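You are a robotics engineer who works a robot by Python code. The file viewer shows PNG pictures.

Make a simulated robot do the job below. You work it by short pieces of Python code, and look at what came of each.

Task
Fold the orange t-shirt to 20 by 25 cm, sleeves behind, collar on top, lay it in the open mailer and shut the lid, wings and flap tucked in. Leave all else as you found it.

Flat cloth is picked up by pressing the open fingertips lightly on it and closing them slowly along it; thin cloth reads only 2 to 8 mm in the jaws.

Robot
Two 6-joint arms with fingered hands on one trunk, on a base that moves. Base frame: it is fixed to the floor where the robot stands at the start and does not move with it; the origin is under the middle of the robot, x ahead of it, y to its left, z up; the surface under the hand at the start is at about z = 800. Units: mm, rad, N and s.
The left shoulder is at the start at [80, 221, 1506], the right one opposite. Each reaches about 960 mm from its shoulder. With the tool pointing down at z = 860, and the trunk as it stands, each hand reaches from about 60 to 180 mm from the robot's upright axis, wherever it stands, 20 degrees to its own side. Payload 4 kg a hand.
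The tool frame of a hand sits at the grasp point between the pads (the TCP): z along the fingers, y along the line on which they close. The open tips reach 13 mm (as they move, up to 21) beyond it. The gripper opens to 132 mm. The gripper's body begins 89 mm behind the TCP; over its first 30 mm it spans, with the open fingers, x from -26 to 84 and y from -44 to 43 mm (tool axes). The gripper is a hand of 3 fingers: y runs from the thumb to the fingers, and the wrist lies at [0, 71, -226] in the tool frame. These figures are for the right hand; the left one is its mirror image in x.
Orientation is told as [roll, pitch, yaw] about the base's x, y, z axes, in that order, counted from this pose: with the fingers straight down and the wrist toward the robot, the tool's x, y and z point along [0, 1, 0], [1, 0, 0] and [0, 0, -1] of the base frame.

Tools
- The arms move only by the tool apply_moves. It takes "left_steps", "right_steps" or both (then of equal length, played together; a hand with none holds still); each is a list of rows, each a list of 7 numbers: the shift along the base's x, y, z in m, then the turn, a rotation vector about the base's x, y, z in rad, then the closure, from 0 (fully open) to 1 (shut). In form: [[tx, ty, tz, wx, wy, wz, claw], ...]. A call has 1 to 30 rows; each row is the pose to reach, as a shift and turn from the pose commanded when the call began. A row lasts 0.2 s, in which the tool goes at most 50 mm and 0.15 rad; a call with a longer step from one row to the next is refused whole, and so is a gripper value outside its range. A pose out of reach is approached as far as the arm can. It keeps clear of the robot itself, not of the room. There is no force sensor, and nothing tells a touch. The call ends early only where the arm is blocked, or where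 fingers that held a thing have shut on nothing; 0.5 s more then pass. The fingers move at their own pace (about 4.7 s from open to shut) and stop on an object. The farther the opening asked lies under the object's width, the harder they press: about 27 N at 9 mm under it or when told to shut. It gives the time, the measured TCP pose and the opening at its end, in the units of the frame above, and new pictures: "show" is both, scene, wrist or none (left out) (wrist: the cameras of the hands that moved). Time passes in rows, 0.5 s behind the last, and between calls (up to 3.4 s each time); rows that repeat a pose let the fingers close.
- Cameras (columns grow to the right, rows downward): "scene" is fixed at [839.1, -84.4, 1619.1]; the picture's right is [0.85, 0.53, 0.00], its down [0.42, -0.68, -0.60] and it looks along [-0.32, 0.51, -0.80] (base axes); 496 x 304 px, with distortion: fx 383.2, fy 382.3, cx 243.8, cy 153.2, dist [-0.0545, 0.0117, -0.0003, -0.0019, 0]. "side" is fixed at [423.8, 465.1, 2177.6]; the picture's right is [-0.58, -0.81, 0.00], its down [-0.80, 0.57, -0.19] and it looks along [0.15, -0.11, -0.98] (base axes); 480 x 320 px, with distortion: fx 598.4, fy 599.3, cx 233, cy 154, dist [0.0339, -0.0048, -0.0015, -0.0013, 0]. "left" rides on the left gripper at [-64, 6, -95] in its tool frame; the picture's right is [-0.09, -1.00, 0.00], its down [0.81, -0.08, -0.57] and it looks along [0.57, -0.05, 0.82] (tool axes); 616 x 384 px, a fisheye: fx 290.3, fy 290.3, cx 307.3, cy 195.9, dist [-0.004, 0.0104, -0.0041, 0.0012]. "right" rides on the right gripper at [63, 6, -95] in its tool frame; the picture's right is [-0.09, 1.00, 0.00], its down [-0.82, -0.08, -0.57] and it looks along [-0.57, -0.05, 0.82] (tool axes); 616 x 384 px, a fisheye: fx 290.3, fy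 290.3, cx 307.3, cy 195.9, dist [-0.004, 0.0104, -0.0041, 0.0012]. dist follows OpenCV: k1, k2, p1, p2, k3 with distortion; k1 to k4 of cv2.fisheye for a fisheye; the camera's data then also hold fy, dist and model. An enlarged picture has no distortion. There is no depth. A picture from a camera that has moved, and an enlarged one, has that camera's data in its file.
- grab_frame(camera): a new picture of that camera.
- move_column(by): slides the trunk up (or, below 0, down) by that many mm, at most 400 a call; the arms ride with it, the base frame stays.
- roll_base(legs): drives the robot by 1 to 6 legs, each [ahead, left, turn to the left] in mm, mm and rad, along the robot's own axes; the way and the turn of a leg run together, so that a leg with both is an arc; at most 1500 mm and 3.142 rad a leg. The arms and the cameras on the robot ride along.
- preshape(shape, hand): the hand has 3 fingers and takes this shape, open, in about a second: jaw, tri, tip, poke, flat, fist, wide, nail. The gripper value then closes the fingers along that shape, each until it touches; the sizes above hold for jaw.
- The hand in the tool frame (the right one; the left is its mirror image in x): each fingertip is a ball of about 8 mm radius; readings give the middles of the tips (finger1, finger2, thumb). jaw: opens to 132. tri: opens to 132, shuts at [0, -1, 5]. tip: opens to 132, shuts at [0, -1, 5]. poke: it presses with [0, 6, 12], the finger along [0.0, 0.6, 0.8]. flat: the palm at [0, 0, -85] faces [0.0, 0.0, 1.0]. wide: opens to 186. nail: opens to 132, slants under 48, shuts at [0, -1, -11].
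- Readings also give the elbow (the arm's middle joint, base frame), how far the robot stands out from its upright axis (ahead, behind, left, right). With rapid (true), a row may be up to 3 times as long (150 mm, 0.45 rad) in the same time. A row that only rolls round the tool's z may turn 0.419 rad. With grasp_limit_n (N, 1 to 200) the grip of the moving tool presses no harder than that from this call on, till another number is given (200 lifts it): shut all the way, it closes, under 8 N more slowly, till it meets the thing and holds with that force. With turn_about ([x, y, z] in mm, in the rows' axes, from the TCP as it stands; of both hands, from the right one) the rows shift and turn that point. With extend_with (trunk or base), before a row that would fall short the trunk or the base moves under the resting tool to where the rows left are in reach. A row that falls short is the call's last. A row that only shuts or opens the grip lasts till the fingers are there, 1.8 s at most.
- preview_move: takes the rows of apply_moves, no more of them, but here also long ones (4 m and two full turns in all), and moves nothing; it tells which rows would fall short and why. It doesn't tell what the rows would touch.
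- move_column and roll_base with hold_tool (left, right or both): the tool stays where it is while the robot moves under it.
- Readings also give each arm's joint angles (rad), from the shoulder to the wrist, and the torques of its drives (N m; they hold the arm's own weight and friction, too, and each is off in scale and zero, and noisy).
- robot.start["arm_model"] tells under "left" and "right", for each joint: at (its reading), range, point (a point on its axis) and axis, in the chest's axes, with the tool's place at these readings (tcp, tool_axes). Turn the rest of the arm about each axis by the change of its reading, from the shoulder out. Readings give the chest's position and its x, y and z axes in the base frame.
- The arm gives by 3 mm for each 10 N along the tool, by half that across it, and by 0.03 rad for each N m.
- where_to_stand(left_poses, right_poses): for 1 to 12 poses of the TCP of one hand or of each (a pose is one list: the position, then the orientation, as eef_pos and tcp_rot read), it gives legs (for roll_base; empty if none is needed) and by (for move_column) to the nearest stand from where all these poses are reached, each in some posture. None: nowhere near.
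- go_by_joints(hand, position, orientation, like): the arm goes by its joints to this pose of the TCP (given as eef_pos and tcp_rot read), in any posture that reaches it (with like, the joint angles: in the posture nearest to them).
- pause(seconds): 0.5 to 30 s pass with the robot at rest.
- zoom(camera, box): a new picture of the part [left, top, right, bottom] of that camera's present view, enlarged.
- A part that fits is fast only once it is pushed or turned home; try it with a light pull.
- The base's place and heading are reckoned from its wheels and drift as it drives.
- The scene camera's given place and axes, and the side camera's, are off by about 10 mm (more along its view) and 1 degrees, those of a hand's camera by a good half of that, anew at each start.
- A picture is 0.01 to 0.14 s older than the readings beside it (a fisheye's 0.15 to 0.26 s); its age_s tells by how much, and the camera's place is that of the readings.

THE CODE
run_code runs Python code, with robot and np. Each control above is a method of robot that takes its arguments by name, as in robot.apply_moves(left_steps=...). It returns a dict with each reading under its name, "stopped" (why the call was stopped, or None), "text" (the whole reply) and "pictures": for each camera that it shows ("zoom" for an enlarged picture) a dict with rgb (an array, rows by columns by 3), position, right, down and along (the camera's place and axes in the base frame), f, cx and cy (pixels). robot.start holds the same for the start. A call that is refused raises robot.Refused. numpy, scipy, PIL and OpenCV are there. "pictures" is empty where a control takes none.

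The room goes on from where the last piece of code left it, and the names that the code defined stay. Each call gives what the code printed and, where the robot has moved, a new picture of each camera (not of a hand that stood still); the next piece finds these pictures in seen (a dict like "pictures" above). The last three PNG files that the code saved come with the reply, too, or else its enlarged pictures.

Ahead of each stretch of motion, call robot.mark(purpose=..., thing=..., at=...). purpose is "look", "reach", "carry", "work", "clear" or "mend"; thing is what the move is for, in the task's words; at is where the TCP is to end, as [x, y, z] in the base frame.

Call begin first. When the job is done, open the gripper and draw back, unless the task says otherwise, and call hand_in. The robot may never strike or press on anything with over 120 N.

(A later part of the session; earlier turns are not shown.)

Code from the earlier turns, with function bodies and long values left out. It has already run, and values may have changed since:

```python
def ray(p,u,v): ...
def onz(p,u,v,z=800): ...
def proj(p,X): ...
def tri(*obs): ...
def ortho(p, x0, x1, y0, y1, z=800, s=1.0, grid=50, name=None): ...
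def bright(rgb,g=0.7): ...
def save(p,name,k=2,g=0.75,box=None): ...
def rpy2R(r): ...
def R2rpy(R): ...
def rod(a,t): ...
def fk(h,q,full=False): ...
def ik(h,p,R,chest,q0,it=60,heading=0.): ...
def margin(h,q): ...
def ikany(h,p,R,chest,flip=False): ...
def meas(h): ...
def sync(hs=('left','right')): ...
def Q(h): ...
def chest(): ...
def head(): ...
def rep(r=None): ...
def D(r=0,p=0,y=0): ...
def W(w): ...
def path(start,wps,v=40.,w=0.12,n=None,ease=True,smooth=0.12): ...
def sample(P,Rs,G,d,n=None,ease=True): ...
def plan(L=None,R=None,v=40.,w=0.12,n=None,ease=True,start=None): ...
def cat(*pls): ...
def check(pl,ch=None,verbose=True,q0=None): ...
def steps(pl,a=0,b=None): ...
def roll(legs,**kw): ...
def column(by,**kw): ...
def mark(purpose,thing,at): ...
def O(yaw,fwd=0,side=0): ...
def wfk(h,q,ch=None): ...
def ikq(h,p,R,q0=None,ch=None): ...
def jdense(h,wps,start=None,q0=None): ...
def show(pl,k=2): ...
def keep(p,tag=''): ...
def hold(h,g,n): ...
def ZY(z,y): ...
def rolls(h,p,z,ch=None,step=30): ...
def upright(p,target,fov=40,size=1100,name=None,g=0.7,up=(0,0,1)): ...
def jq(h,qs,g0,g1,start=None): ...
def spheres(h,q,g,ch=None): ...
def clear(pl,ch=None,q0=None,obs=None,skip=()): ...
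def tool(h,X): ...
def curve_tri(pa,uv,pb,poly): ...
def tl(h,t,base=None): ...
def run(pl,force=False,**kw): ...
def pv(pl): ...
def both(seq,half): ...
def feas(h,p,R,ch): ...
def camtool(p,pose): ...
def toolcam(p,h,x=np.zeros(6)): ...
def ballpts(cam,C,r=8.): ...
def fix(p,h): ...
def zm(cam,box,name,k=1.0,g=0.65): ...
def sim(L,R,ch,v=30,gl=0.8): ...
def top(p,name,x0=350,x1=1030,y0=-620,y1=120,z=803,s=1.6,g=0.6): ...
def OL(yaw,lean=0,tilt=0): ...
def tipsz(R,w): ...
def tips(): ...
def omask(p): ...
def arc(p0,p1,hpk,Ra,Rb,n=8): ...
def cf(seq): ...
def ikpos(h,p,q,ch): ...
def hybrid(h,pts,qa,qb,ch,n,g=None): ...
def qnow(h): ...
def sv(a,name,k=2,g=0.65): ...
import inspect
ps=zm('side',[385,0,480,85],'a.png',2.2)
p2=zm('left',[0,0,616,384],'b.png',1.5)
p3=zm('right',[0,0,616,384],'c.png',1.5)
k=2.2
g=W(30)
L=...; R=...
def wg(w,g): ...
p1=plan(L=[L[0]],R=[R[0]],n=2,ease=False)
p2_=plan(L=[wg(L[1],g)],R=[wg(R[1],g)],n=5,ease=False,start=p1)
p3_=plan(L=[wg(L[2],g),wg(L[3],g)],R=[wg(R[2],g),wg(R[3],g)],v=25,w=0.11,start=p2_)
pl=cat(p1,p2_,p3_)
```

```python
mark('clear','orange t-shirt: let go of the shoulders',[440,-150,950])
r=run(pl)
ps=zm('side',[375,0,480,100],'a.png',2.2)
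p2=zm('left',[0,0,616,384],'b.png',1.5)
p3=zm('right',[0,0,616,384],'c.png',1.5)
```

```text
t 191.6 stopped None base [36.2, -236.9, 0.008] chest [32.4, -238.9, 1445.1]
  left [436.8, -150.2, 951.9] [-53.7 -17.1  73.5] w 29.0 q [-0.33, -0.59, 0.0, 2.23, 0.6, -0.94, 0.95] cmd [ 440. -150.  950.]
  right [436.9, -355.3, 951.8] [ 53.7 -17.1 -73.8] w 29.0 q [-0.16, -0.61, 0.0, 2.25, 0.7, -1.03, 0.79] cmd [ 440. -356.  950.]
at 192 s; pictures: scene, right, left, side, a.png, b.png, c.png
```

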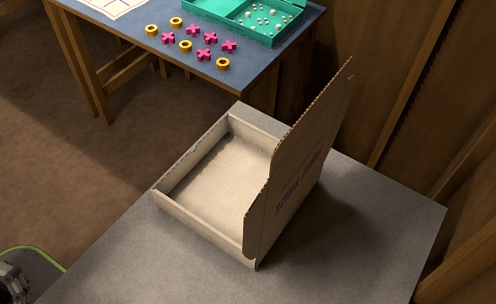

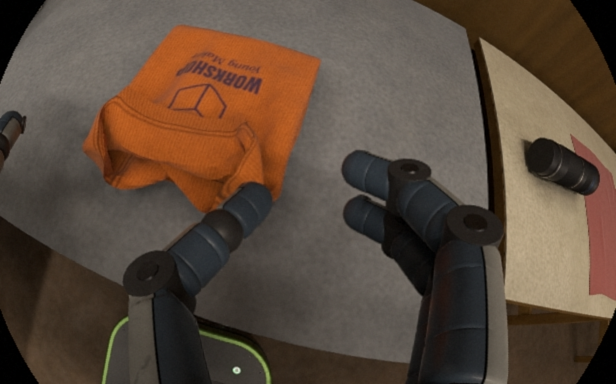

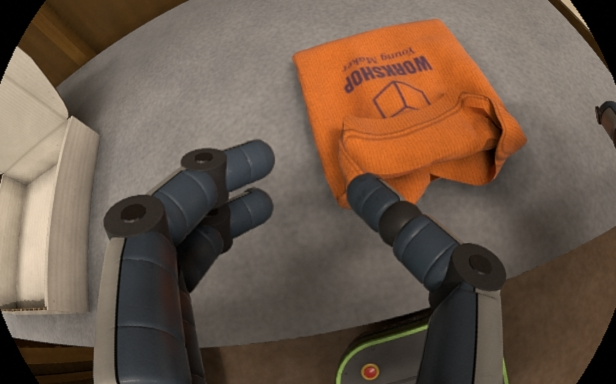

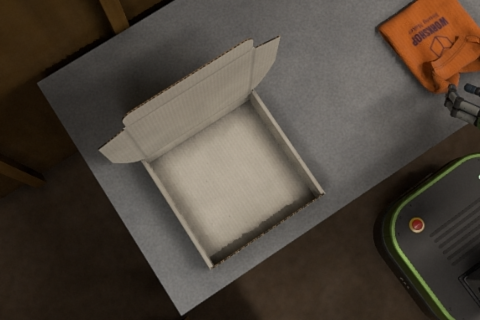

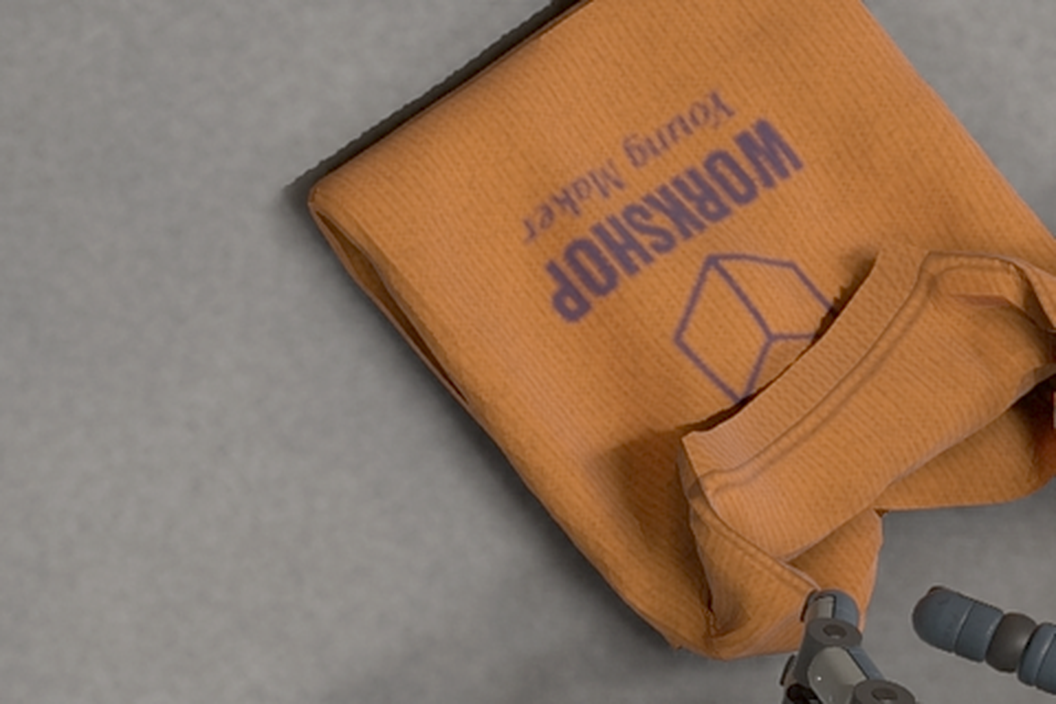

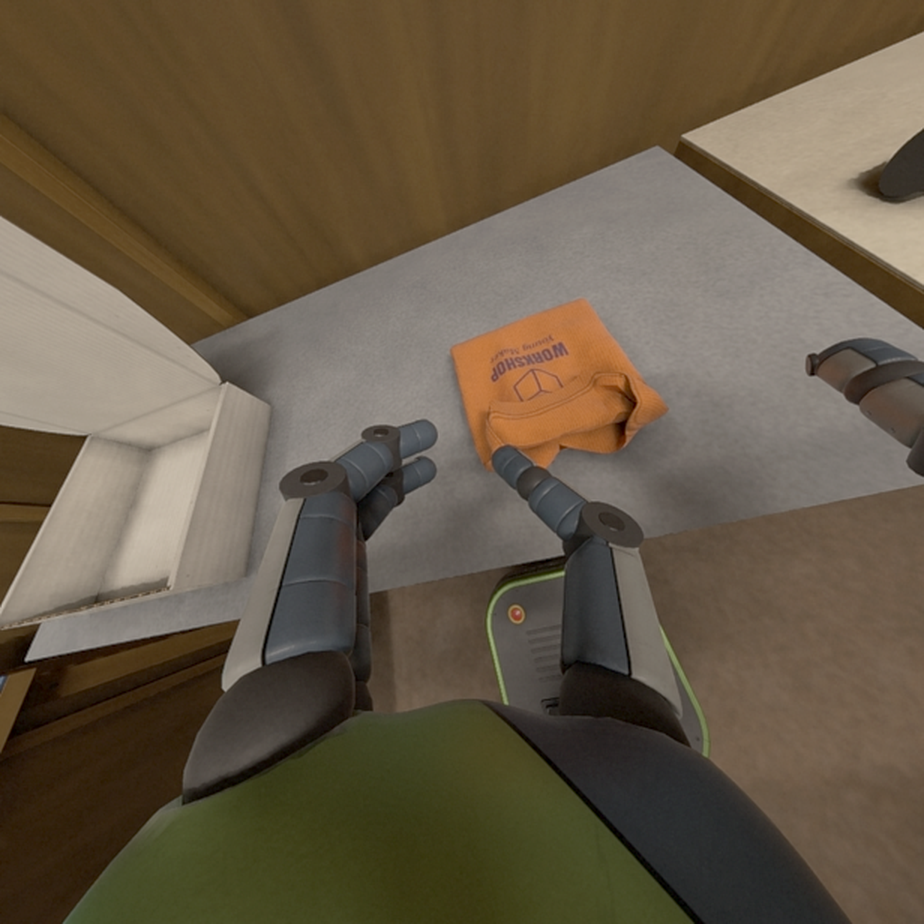

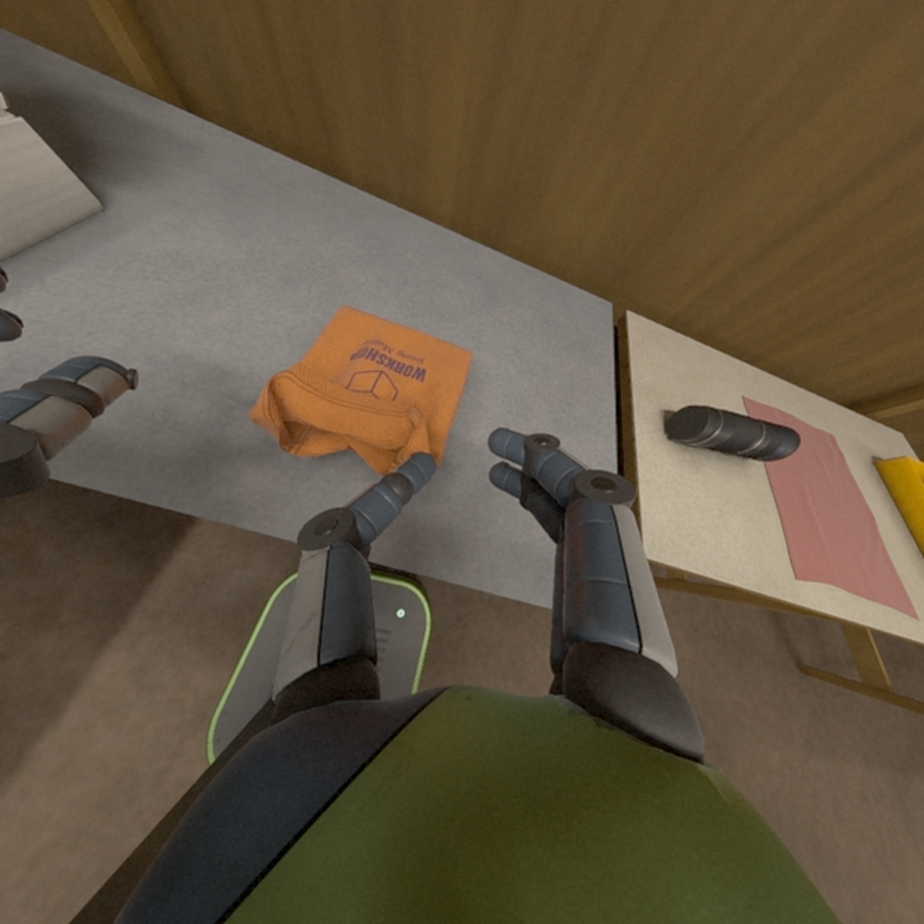

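```python
pa=zm('left',[280,0,550,220],'b.png',1.6)
pb=zm('right',[70,10,340,230],'c.png',1.6)
print(pa['rgb'].shape)
```

```text
(616, 616, 3)
at 192 s; pictures: b.png, c.png
```

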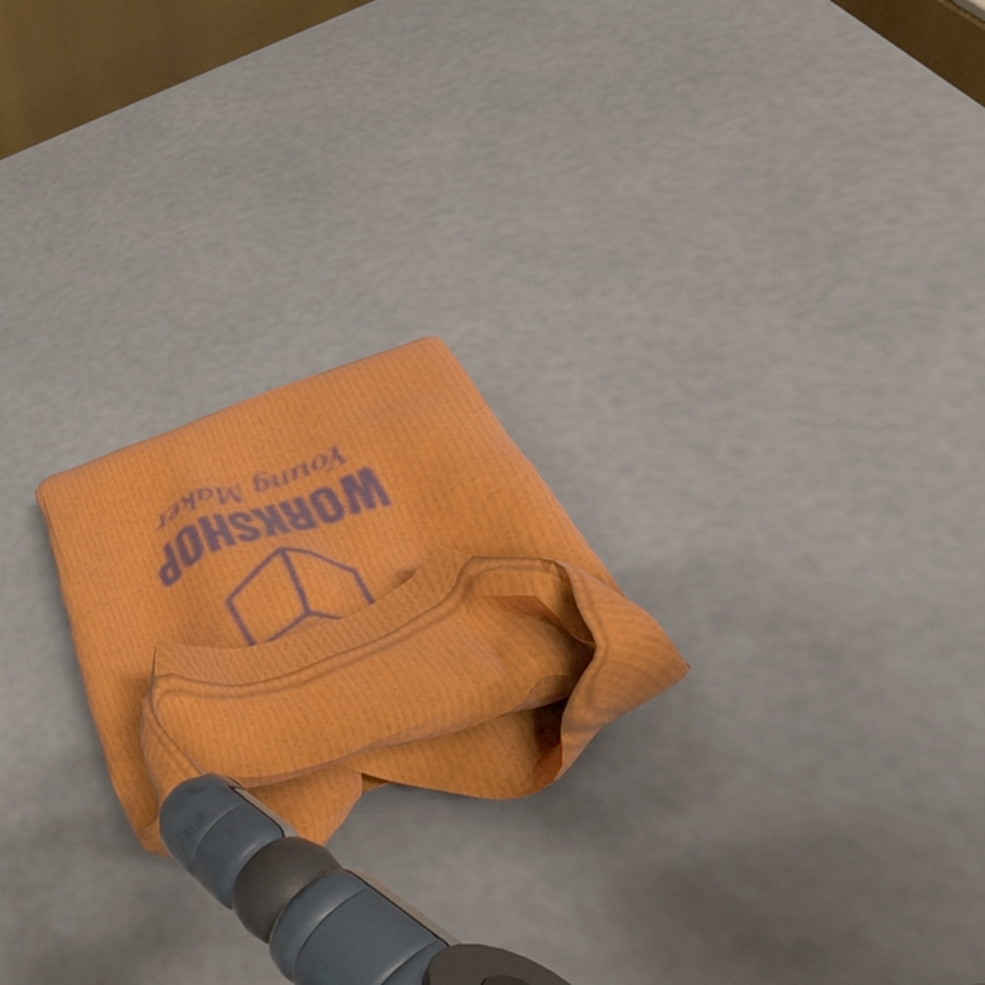

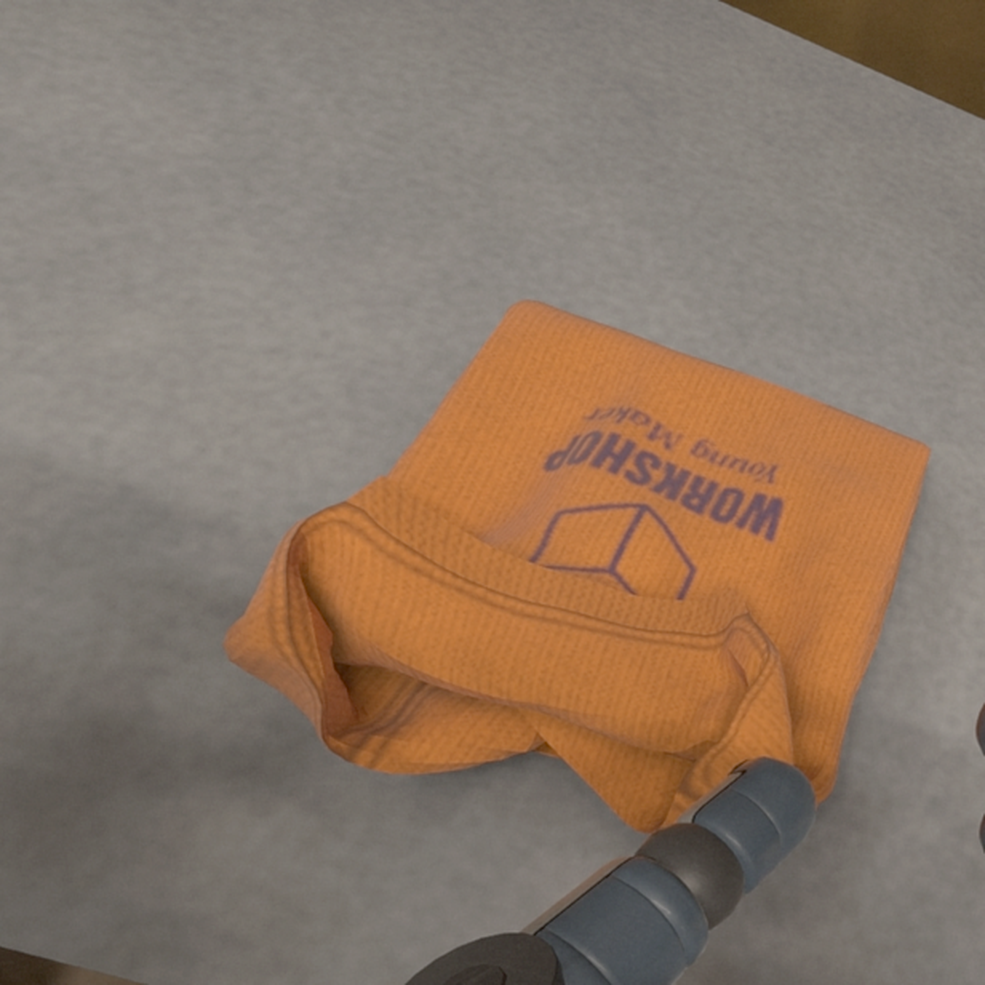

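```python
k=1.6
def T(a,b): 
    X,e=tri((pa,a[0]/k,a[1]/k),(pb,b[0]/k,b[1]/k));return np.round(X,1),e
print('collar L tip',T((156,645),(386,478)))
print('collar R tip',T((434,550),(742,597)))
print('collar R seam',T((472,558),(748,615)))
print('collar L seam',T((155,677),(345,503)))
print('cube apex',T((284,548),(643,505)),'cube ctr',T((308,612),(612,570)))
print('P',T((163,583),(547,468)),'W',T((386,503),(779,537)))
print('fold L',T((37,492),(515,302)),'fold R',T((436,337),(930,447)))
print('R corner',T((690,667),(830,790)))
print('L corner',T((150,850),(224,652)))
print('V',T((360,773),(540,745)))
print('R belly',T((520,797),(650,833)))
ks=2.2
for nm,(u,v) in dict(cL=(681,437),cR=(880,250),apex=(716,256),ctr=(772,338),foldL=(309,203),Lc=(680,650)).items():
    print(nm,[np.round(onz(ps,u/ks,v/ks,z),1).tolist() for z in (815,835,855)])
```

```text
collar L tip (array([ 533.5, -180.9,  857.1]), [0.9, 0.9])
collar R tip (array([ 551. , -294.8,  831.6]), [2.0, 2.0])
collar R seam (array([ 538.2, -300.8,  839.1]), [1.2, 1.2])
collar L seam (array([ 518.7, -176.8,  859.6]), [1.2, 1.2])
cube apex (array([ 578.3, -245.6,  829.1]), [1.1, 1.1]) cube ctr (array([ 546.6, -244.6,  826.5]), [1.1, 1.1])
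P (array([ 595. , -196.7,  811.7]), [1.8, 1.8]) W (array([ 595.9, -297.5,  814.8]), [0.4, 0.4])
fold L (array([ 671.8, -152.4,  816.4]), [1.0, 1.0]) fold R (array([ 674. , -350.6,  818.4]), [0.5, 0.5])
R corner (array([ 479.7, -348.6,  830.7]), [2.1, 2.1])
L corner (array([ 465.5, -157.7,  839.6]), [0.1, 0.1])
V (array([ 477.2, -242.5,  812. ]), [3.3, 3.3])
R belly (array([ 454.1, -290.5,  811. ]), [0.8, 0.8])
cL [[544.0, -199.7, 815.0], [542.3, -190.0, 835.0], [540.5, -180.2, 855.0]]
cR [[556.6, -297.1, 815.0], [554.6, -285.9, 835.0], [552.7, -274.7, 855.0]]
apex [[587.4, -250.3, 815.0], [585.0, -239.8, 835.0], [582.6, -229.3, 855.0]]
ctr [[553.5, -247.1, 815.0], [551.6, -236.6, 835.0], [549.7, -226.2, 855.0]]
foldL [[683.0, -149.3, 815.0], [679.2, -140.3, 835.0], [675.4, -131.3, 855.0]]
Lc [[486.2, -152.3, 815.0], [485.2, -143.2, 835.0], [484.3, -134.1, 855.0]]
at 192 s; pictures: none, as the robot has not moved
```

```python
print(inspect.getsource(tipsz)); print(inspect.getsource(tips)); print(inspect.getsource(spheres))
for f in (-20,-10,0,10):
    for x in (580,410):
        print(f,x,feas('left',[x,-163,840],O(90,f,-10),chest()),feas('right',[x,-316,835],O(-90,f,10),chest()))
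print(tips('left'),meas('left')[0])
```

```text
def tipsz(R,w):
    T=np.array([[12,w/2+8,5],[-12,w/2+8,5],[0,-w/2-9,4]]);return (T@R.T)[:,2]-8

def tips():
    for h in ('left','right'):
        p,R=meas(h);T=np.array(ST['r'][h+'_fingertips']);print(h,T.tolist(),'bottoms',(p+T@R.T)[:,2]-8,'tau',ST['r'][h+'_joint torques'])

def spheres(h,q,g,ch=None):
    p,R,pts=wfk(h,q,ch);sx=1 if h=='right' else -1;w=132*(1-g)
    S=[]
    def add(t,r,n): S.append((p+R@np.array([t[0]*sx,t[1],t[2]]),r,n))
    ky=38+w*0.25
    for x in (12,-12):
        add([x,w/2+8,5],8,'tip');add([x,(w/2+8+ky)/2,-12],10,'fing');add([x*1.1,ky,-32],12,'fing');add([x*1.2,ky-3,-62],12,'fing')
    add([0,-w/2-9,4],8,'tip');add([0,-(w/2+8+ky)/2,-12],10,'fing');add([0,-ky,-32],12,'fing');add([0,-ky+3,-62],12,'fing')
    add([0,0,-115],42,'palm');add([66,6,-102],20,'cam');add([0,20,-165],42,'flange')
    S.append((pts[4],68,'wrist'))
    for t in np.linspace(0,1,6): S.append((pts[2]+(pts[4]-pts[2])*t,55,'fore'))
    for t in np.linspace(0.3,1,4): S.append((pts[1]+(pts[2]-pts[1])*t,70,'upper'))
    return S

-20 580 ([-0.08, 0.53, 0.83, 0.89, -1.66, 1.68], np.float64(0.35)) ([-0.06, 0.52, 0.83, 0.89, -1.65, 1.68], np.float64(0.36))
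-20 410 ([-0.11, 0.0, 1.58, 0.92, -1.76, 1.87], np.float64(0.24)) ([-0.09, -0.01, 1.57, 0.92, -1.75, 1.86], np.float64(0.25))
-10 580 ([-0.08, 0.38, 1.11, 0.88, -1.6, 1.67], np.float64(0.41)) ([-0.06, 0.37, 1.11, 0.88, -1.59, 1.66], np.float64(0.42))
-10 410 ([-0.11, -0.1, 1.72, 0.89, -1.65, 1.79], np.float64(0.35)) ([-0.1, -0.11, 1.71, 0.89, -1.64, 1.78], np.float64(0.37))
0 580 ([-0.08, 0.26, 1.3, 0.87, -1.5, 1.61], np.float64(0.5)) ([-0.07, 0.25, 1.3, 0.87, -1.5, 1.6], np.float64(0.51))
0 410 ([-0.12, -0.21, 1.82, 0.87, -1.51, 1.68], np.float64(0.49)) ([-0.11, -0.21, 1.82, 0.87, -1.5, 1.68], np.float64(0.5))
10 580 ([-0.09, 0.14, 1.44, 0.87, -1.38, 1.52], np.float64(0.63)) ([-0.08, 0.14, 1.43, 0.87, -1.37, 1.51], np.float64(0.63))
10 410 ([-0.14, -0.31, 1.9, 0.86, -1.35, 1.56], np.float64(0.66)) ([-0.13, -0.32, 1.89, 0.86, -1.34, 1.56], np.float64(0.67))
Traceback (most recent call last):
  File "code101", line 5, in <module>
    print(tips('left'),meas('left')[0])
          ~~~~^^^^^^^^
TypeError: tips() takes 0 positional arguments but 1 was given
at 192 s; pictures: none, as the robot has not moved
```

```python
def zt(R,w,zb,i=None):
    t=tipsz(R,w); return zb-(t.min() if i is None else t[i])
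def PL(x,y,zb,f,h,w=30,s=0,i=None):
    R=O(90,f,-s) if h=='left' else O(-90,f,s)
    return ([x,y,zt(R,w,zb,i)],R,W(w))
print(tipsz(O(90,-12,0),30),tipsz(O(-90,-12,0),30))
L1=[([520,-158,925],O(80,22,-3),W(30)),PL(583,-163,850,-8,'left'),PL(578,-163,825,-12,'left')]
R1=[([520,-335,925],O(-80,22,3),W(30)),PL(590,-317,846,-8,'right'),PL(585,-316,817,-12,'right')]
pA=plan(L=L1,R=R1,v=35,w=0.13)
L2=[PL(520,-165,823,-12,'left'),PL(460,-168,820,-12,'left'),PL(415,-170,817,-10,'left'),PL(400,-168,835,-5,'left')]
R2=[PL(520,-319,818,-12,'right'),PL(460,-322,818,-12,'right'),PL(415,-324,817,-10,'right'),PL(400,-326,835,-5,'right')]
pB=plan(L=L2,R=R2,v=18,start=pA)
pl=cat(pA,pB);print(len(pA['left']),len(pB['left']))
check(pl);clear(pl);pv(pl)
```

```text
[-10.4 -15.4 -11.9] [-15.4 -10.4 -11.9]
12 13
left 25 rows bad [] min margin 0.35 (0, 2) max dq 0.20 q [-0.25, -0.16, 1.85, 0.7, -1.57, 1.89]
right 25 rows bad [] min margin 0.33 (0, 2) max dq 0.21 q [-0.2, -0.18, 1.87, 0.7, -1.6, 1.86]
clear {('left', 'table'): (18, 21, 'tip'), ('right', 'table'): (17, 11, 'tip')} arms (39, 14, 'fing', 'fing')
['every row is in reach']
at 192 s; pictures: scene, side
```

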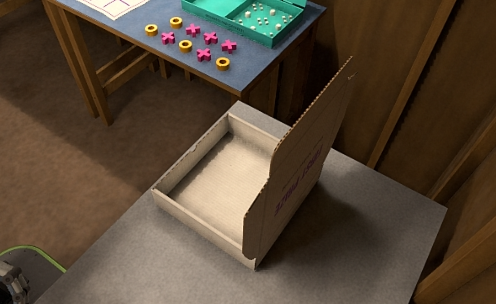

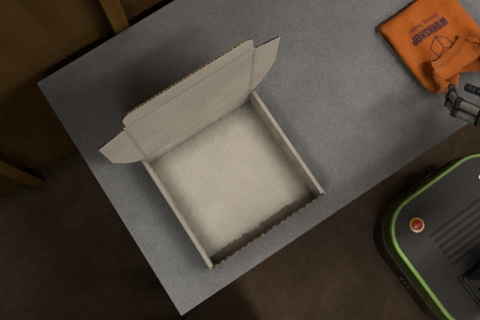

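```python
mark('reach','orange t-shirt: curled collar',L1[-1][0])
r=run(pA)
tips()
pa=zm('left',[0,0,616,384],'b.png',1.6)
pb=zm('right',[0,0,616,384],'c.png',1.6)
```

```text
t 195.0 stopped None base [36.2, -236.9, 0.008] chest [36.4, -238.9, 1445.1]
  left [575.7, -162.5, 842.1] [11.7 -0.3 89.9] w 29.0 q [-0.15, 0.37, 0.0, 1.18, 0.72, -1.61, 1.8] cmd [ 578.  -163.   840.4]
  right [582.2, -315.1, 833.2] [-11.8   0.  -90.1] w 29.0 q [-0.14, 0.39, 0.0, 1.12, 0.72, -1.59, 1.78] cmd [ 585.  -316.   832.4]
left [[-12.2, 22.9, 5.2], [12.6, 22.8, 5.2], [0.6, -23.8, 3.7]] bottoms [826.7 831.7 830.5] tau [0.02, 14.94, 1.11, 7.4, 0.53, -0.09, 0.01]
right [[11.8, 23.2, 5.3], [-11.9, 23.1, 5.3], [-0.4, -23.3, 3.7]] bottoms [817.6 822.4 821.7] tau [-0.14, 15.96, 0.86, 8.24, 0.59, -0.21, 0.16]
at 195 s; pictures: scene, right, left, side, b.png, c.png
```

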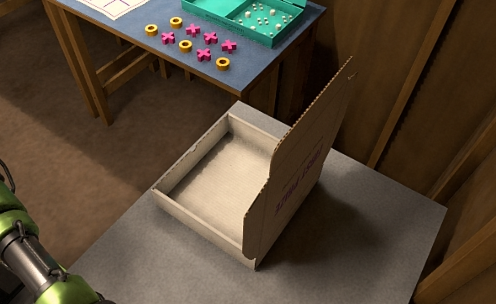

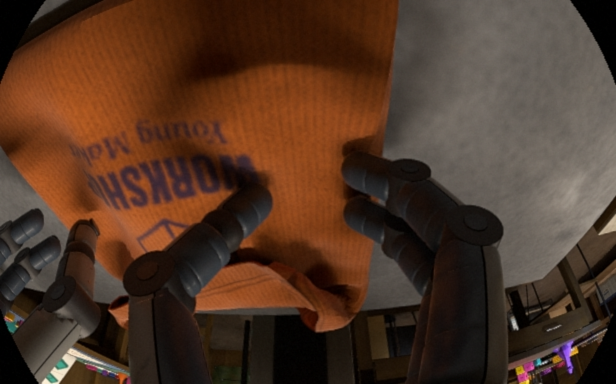

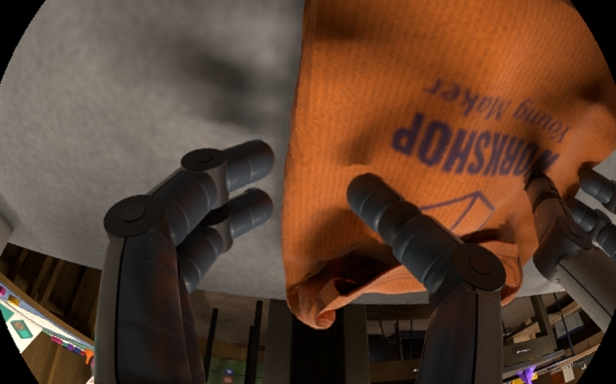

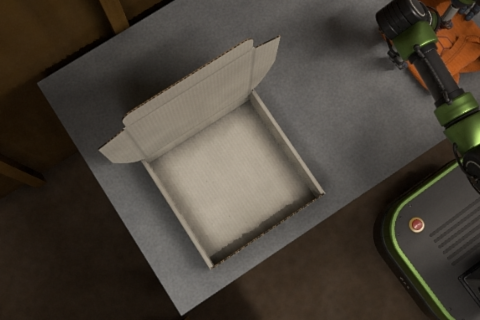

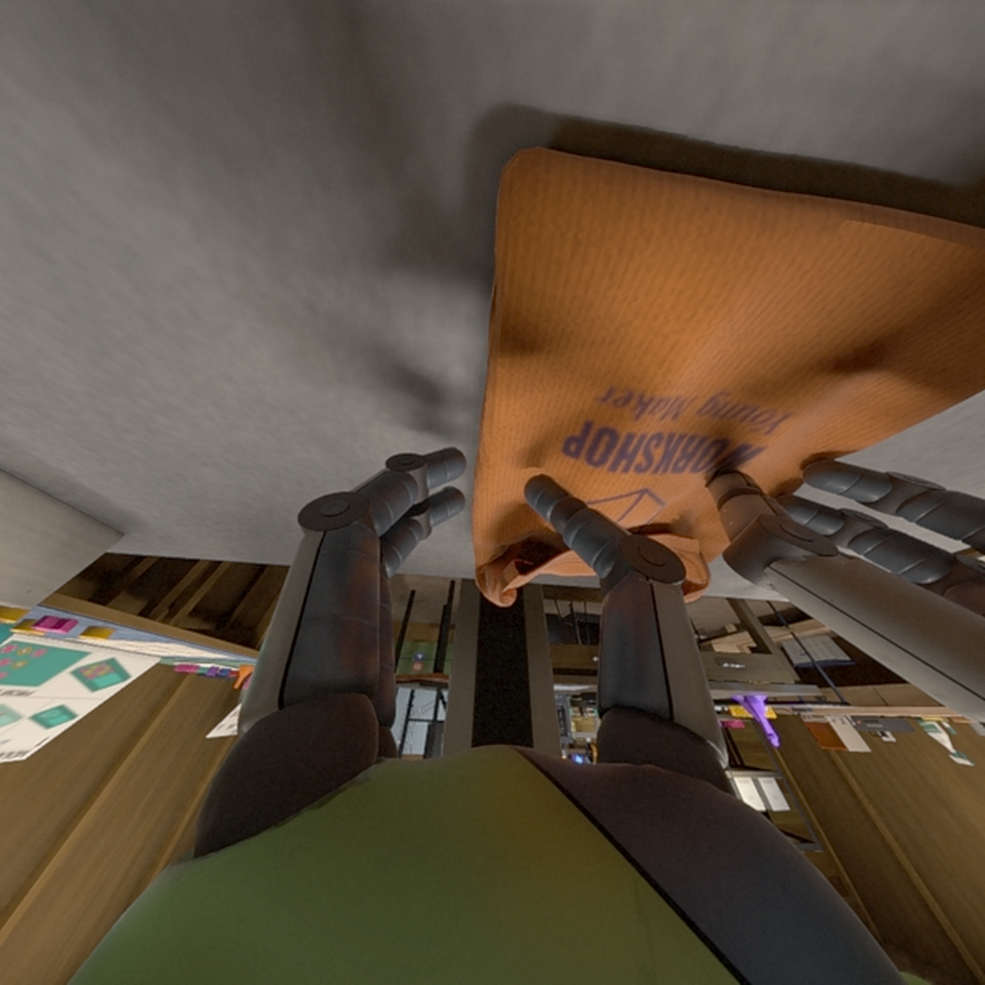

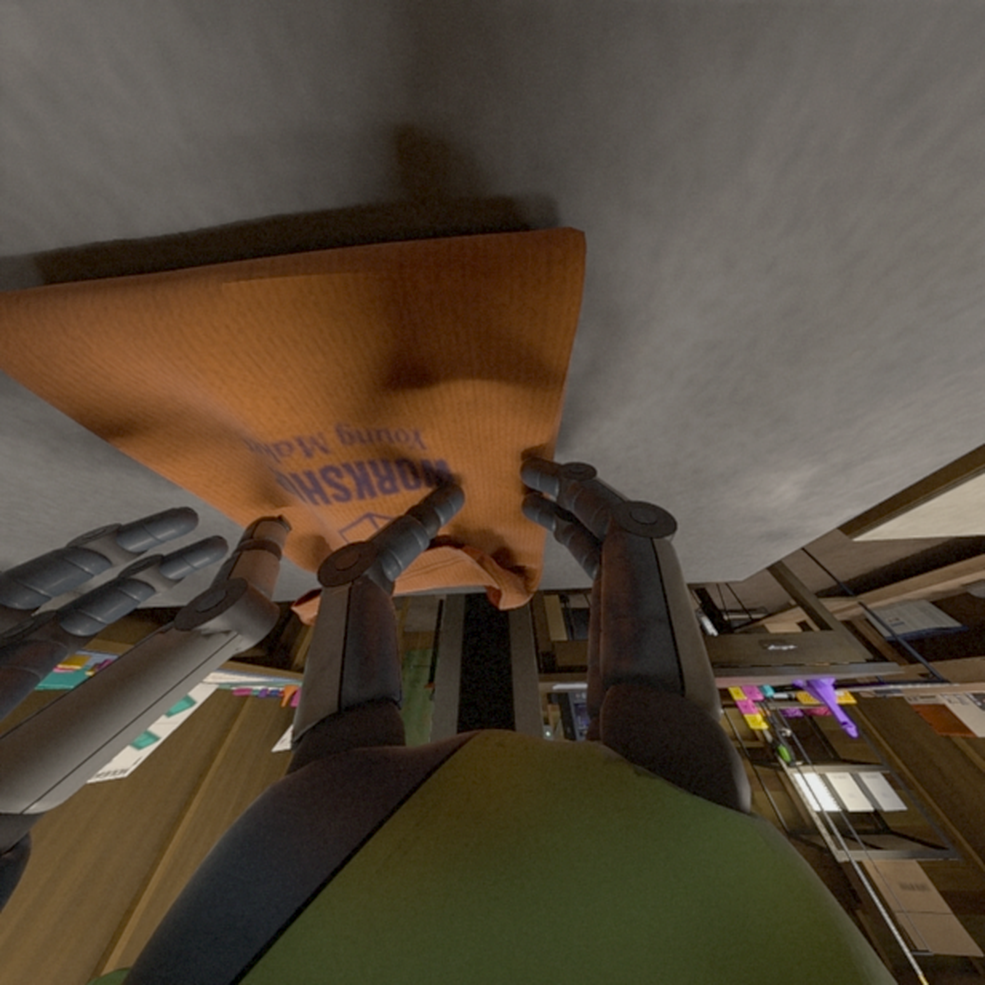

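```python
L2=[PL(545,-164,825,-12,'left',i=2),PL(500,-166,825,-12,'left',i=2),PL(460,-168,823,-12,'left',i=2),PL(412,-170,820,-10,'left',i=2),PL(398,-168,845,-5,'left',i=2)]
R2=[PL(550,-317,820,-12,'right',s=-6,i=2),PL(503,-320,822,-12,'right',s=-6,i=2),PL(460,-323,822,-12,'right',s=-5,i=2),PL(412,-325,820,-10,'right',s=-3,i=2),PL(398,-326,845,-5,'right',i=2)]
pB=plan(L=L2,R=R2,v=17)
check(pB);clear(pB)
mark('work','orange t-shirt: stroke the collar out flat',L2[-1][0])
r=run(pB)
ps=zm('side',[375,0,480,110],'a.png',2.0)
pa=zm('left',[0,0,616,384],'b.png',1.6)
pb=zm('right',[0,0,616,384],'c.png',1.6)
```

```text
left 14 rows bad [] min margin 0.36 (6, 4) max dq 0.08 q [-0.26, -0.18, 1.89, 0.7, -1.59, 1.91]
right 14 rows bad [] min margin 0.34 (7, 4) max dq 0.08 q [-0.2, -0.19, 1.91, 0.7, -1.61, 1.88]
clear {('left', 'table'): (17, 10, 'tip'), ('right', 'table'): (18, 0, 'tip')} arms (36, 3, 'fing', 'fing')
t 198.8 stopped None base [36.2, -236.9, 0.008] chest [33.9, -238.9, 1445.1]
  left [395.4, -167.7, 859.1] [ 5.  -0.3 89.9] w 29.0 q [-0.26, -0.18, 0.0, 1.91, 0.69, -1.59, 1.92] cmd [ 398. -168.  857.]
  right [394.2, -325.4, 858.2] [ -4.9  -0.1 -90.1] w 29.0 q [-0.2, -0.2, 0.0, 1.92, 0.7, -1.61, 1.88] cmd [ 398. -326.  857.]
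at 199 s; pictures: scene, right, left, side, a.png, b.png, c.png
```

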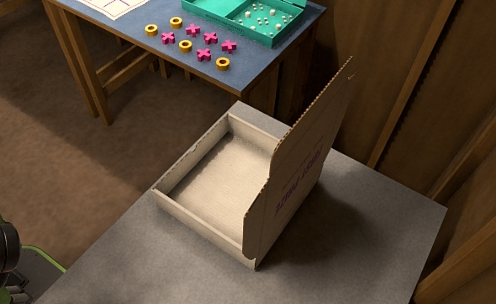

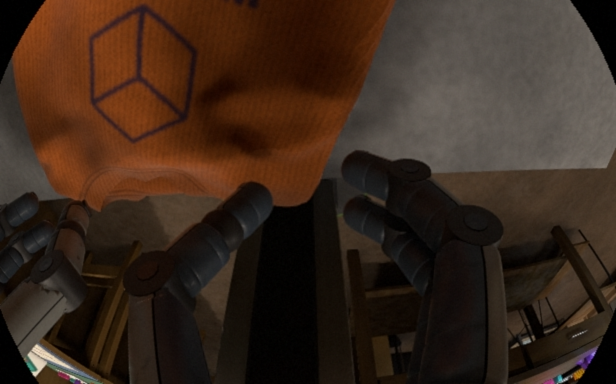

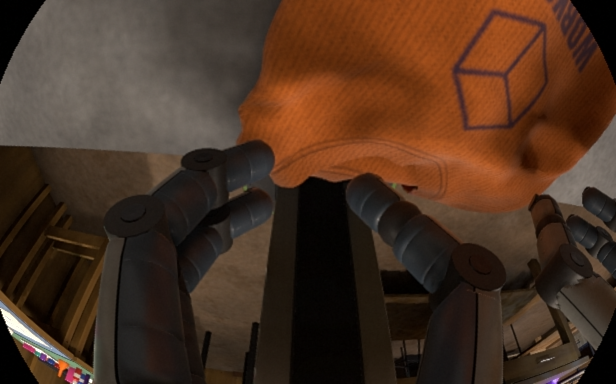

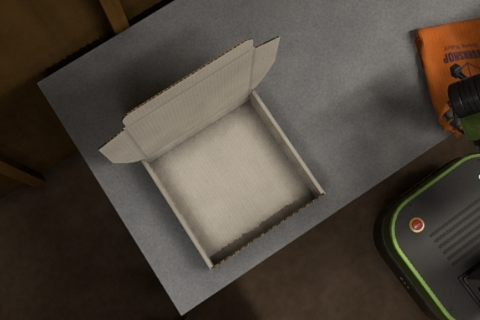

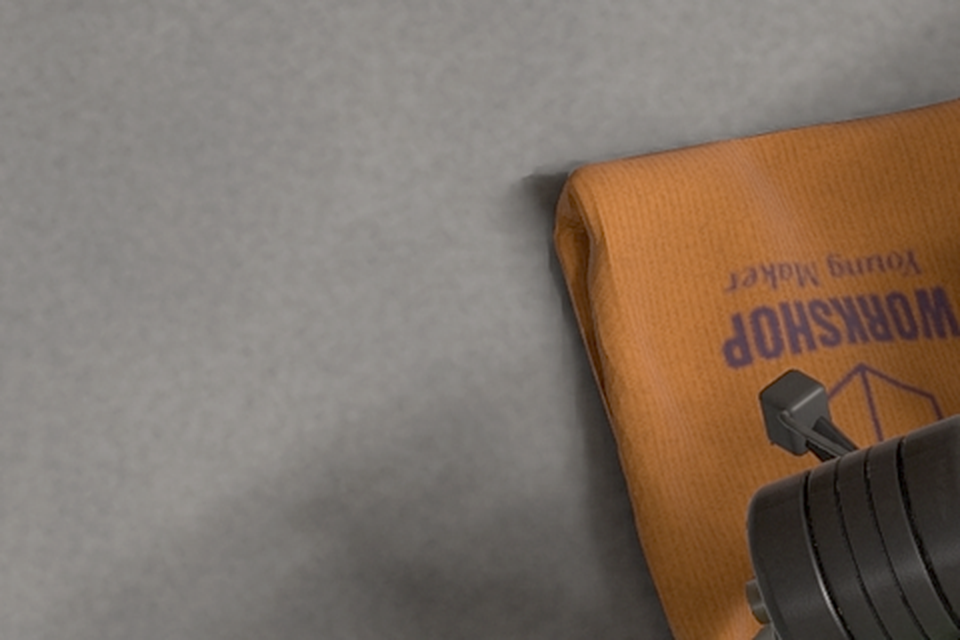

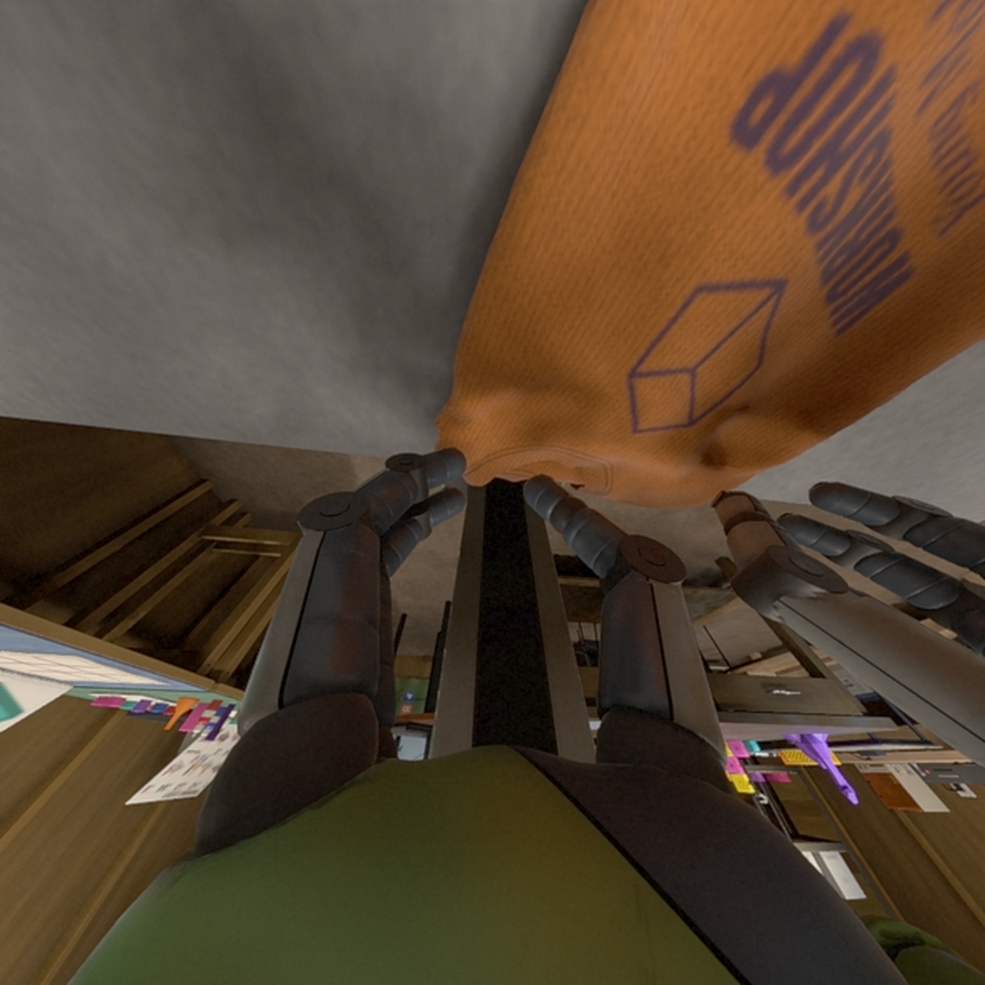

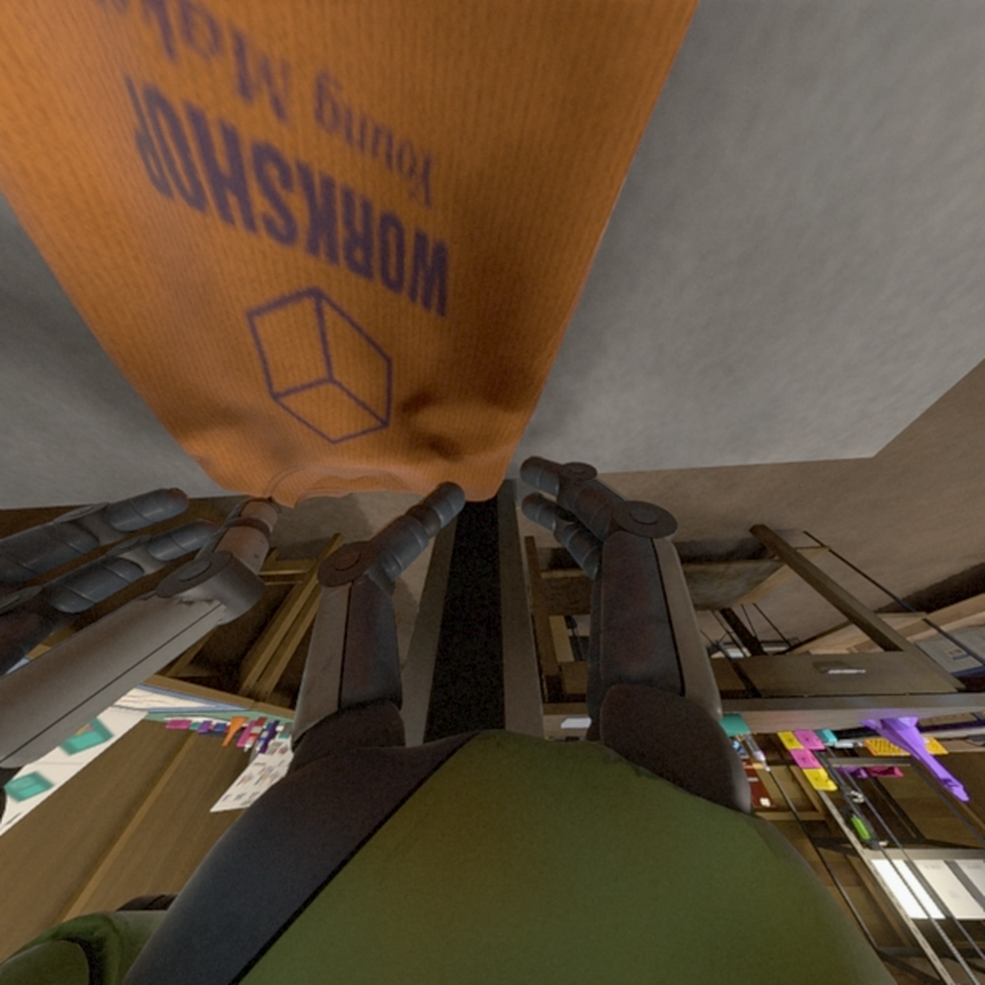

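```python
k=1.6;ks=2.0
print('cube apex',T((785,283),(316,288)),'cube ctr',T((694,369),(331,378)),'cube bottom',T((635,431),(336,442)))
print('P',T((745,138),(150,187)),'W',T((840,332),(445,315)))
for nm,(u,v,z) in dict(fL=(572,168,825),fLlow=(555,230,808),fmid=(760,135,825),fR=(959,99,825),e1=(618,440,812),e2=(672,638,812),apex=(862,366,830)).items():
    print(nm,np.round(onz(ps,u/ks,v/ks,z),1))
for (u,v) in ((585,0),(500,220),(455,355),(440,430),(470,482),(600,492),(690,505),(760,478),(850,425),(984,342)): print('L',np.round(onz(pa,u/k,v/k,815),1))
for (u,v) in ((0,192),(120,360),(185,450),(225,490),(285,503),(400,490),(490,498),(520,440),(600,240),(695,0)): print('R',np.round(onz(pb,u/k,v/k,815),1))
print('edge',onz(pa,0,417/k,802.5),onz(pa,400/k,455/k,802.5),onz(pb,620/k,472/k,802.5),onz(pb,870/k,457/k,802.5))
top(pa,'b.png',300,650,-480,-80,812,2.2);top(pb,'c.png',300,650,-480,-80,812,2.2)
```

```text
cube apex (array([ 484. , -266.8,  829.2]), [0.5, 0.5]) cube ctr (array([ 453. , -253.9,  827. ]), [0.8, 0.8]) cube bottom (array([ 421.6, -240.5,  829.2]), [0.9, 0.9])
P (array([ 511.8, -228. ,  828.6]), [0.5, 0.5]) W (array([ 471.8, -312.9,  820.7]), [1.1, 1.1])
fL [ 626.4 -221.2  825. ]
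fLlow [ 611.8 -207.   808. ]
fmid [ 592.7 -293.1  825. ]
fR [ 557.3 -369.8  825. ]
e1 [ 525.6 -169.1  812. ]
e2 [ 448.1 -134.2  812. ]
apex [ 491.3 -260.6  830. ]
L [ 533.2 -177.1  815. ]
L [ 492.9 -158.8  815. ]
L [ 446.9 -141.3  815. ]
L [ 405.8 -131.5  815. ]
L [ 367.3 -151.   815. ]
L [ 368.  -247.6  815. ]
L [ 362.6 -321.2  815. ]
L [ 391.9 -352.5  815. ]
L [ 432.8 -372.2  815. ]
L [ 475.6 -389.8  815. ]
R [ 519.4 -162.4  815. ]
R [ 468.2 -145.8  815. ]
R [ 418.5 -130.2  815. ]
R [ 385.3 -128.   815. ]
R [ 368.6 -162.8  815. ]
R [ 372.1 -255.6  815. ]
R [ 357.3 -321.4  815. ]
R [ 404.1 -345.3  815. ]
R [ 487.8 -378.3  815. ]
R [ 530.9 -395.   815. ]
edge [379.8 165.4 802.5] [377.2 -98.5 802.5] [ 362.7 -423.3  802.5] [ 357.7 -607.2  802.5]
at 199 s; pictures: b.png, c.png
```

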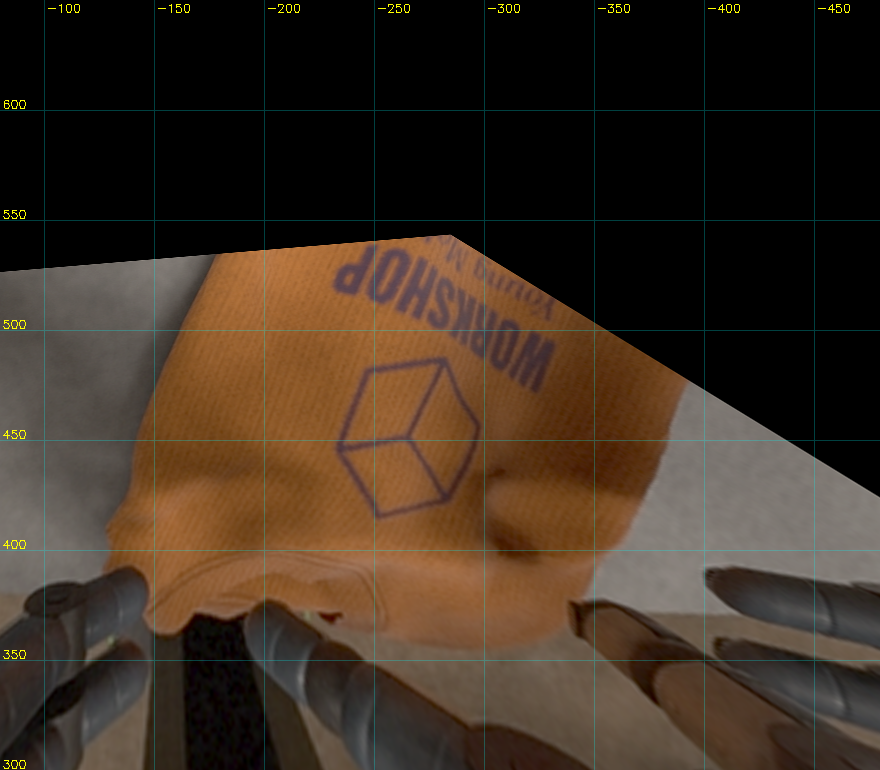

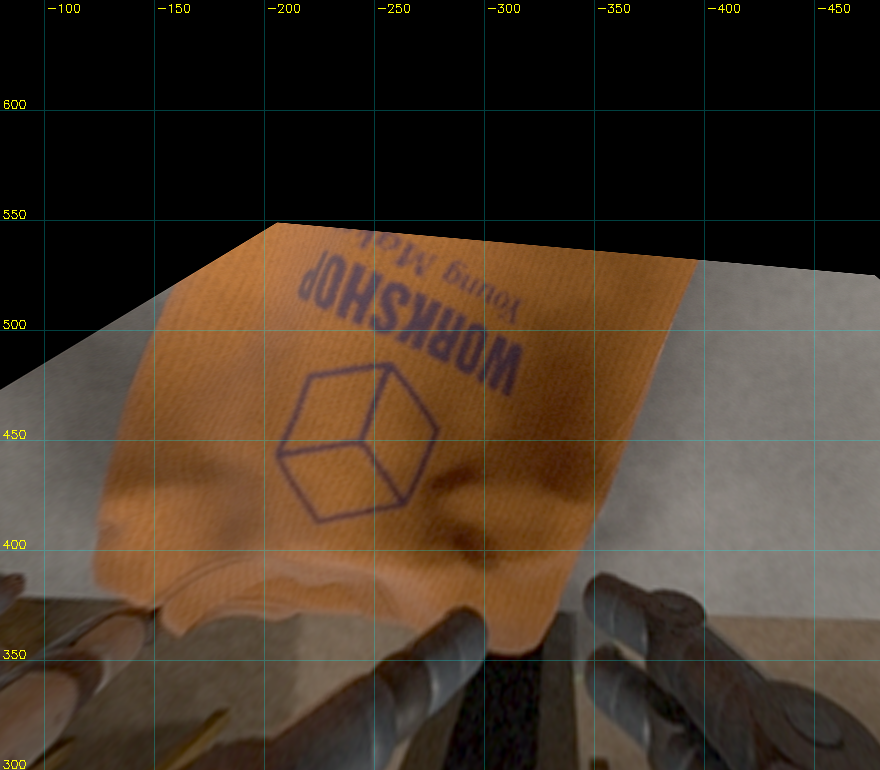

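```python
an=-23.5;u=np.array([np.cos(np.radians(an)),np.sin(np.radians(an))]);v=np.array([-u[1],u[0]])
apex=np.array([484,-266.8])
def PQ(s,t,zb,h,an=an,f=0,sd=0,w=32,org=None,i=None):
    org=apex if org is None else np.array(org,float)
    a=np.radians(an);u=np.array([np.cos(a),np.sin(a)]);v=np.array([-u[1],u[0]])
    R=rod([0,0,1],a)@(O(90,f,-sd) if h=='left' else O(-90,f,sd))
    xy=org+s*u+t*v
    return ([xy[0],xy[1],zt(R,w,zb,i)],R,W(w))
L=[([440,-168,885],O(82,0,0),W(32)),PQ(48,92,850,'left')]
R=[([425,-340,885],O(-98,0,0),W(32)),PQ(48,-89,850,'right')]
pl=plan(L=L,R=R,v=38)
check(pl);clear(pl)
mark('mend','orange t-shirt: side edges near the fold',L[-1][0])
r=run(pl)
ps=zm('side',[375,0,480,110],'a.png',2.0)
pa=zm('left',[0,0,616,384],'b.png',1.6)
pb=zm('right',[0,0,616,384],'c.png',1.6)
```

```text
left 7 rows bad [] min margin 0.27 (5, 4) max dq 0.15 q [-0.25, 0.32, 1.32, 0.7, -1.74, 1.49]
right 7 rows bad [] min margin 0.40 (0, 4) max dq 0.05 q [-0.07, -0.08, 1.82, 0.61, -1.4, 2.06]
clear {('left', 'table'): (50, 0, 'tip'), ('right', 'table'): (50, 0, 'tip')} arms (46, 0, 'fing', 'fing')
t 200.8 stopped None base [36.2, -236.9, 0.008] chest [35.1, -239.2, 1445.1]
  left [561.1, -201.9, 864.9] [-0.2 -0.1 66.5] w 30.7 q [-0.25, 0.3, 0.0, 1.37, 0.7, -1.74, 1.5] cmd [ 564.7 -201.6  863. ]
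  right [488.7, -367.2, 864.5] [  -0.1   -0.1 -113.5] w 30.7 q [-0.08, -0.09, 0.0, 1.84, 0.61, -1.41, 2.06] cmd [ 492.5 -367.6  863. ]
at 201 s; pictures: scene, right, left, side, a.png, b.png, c.png
```

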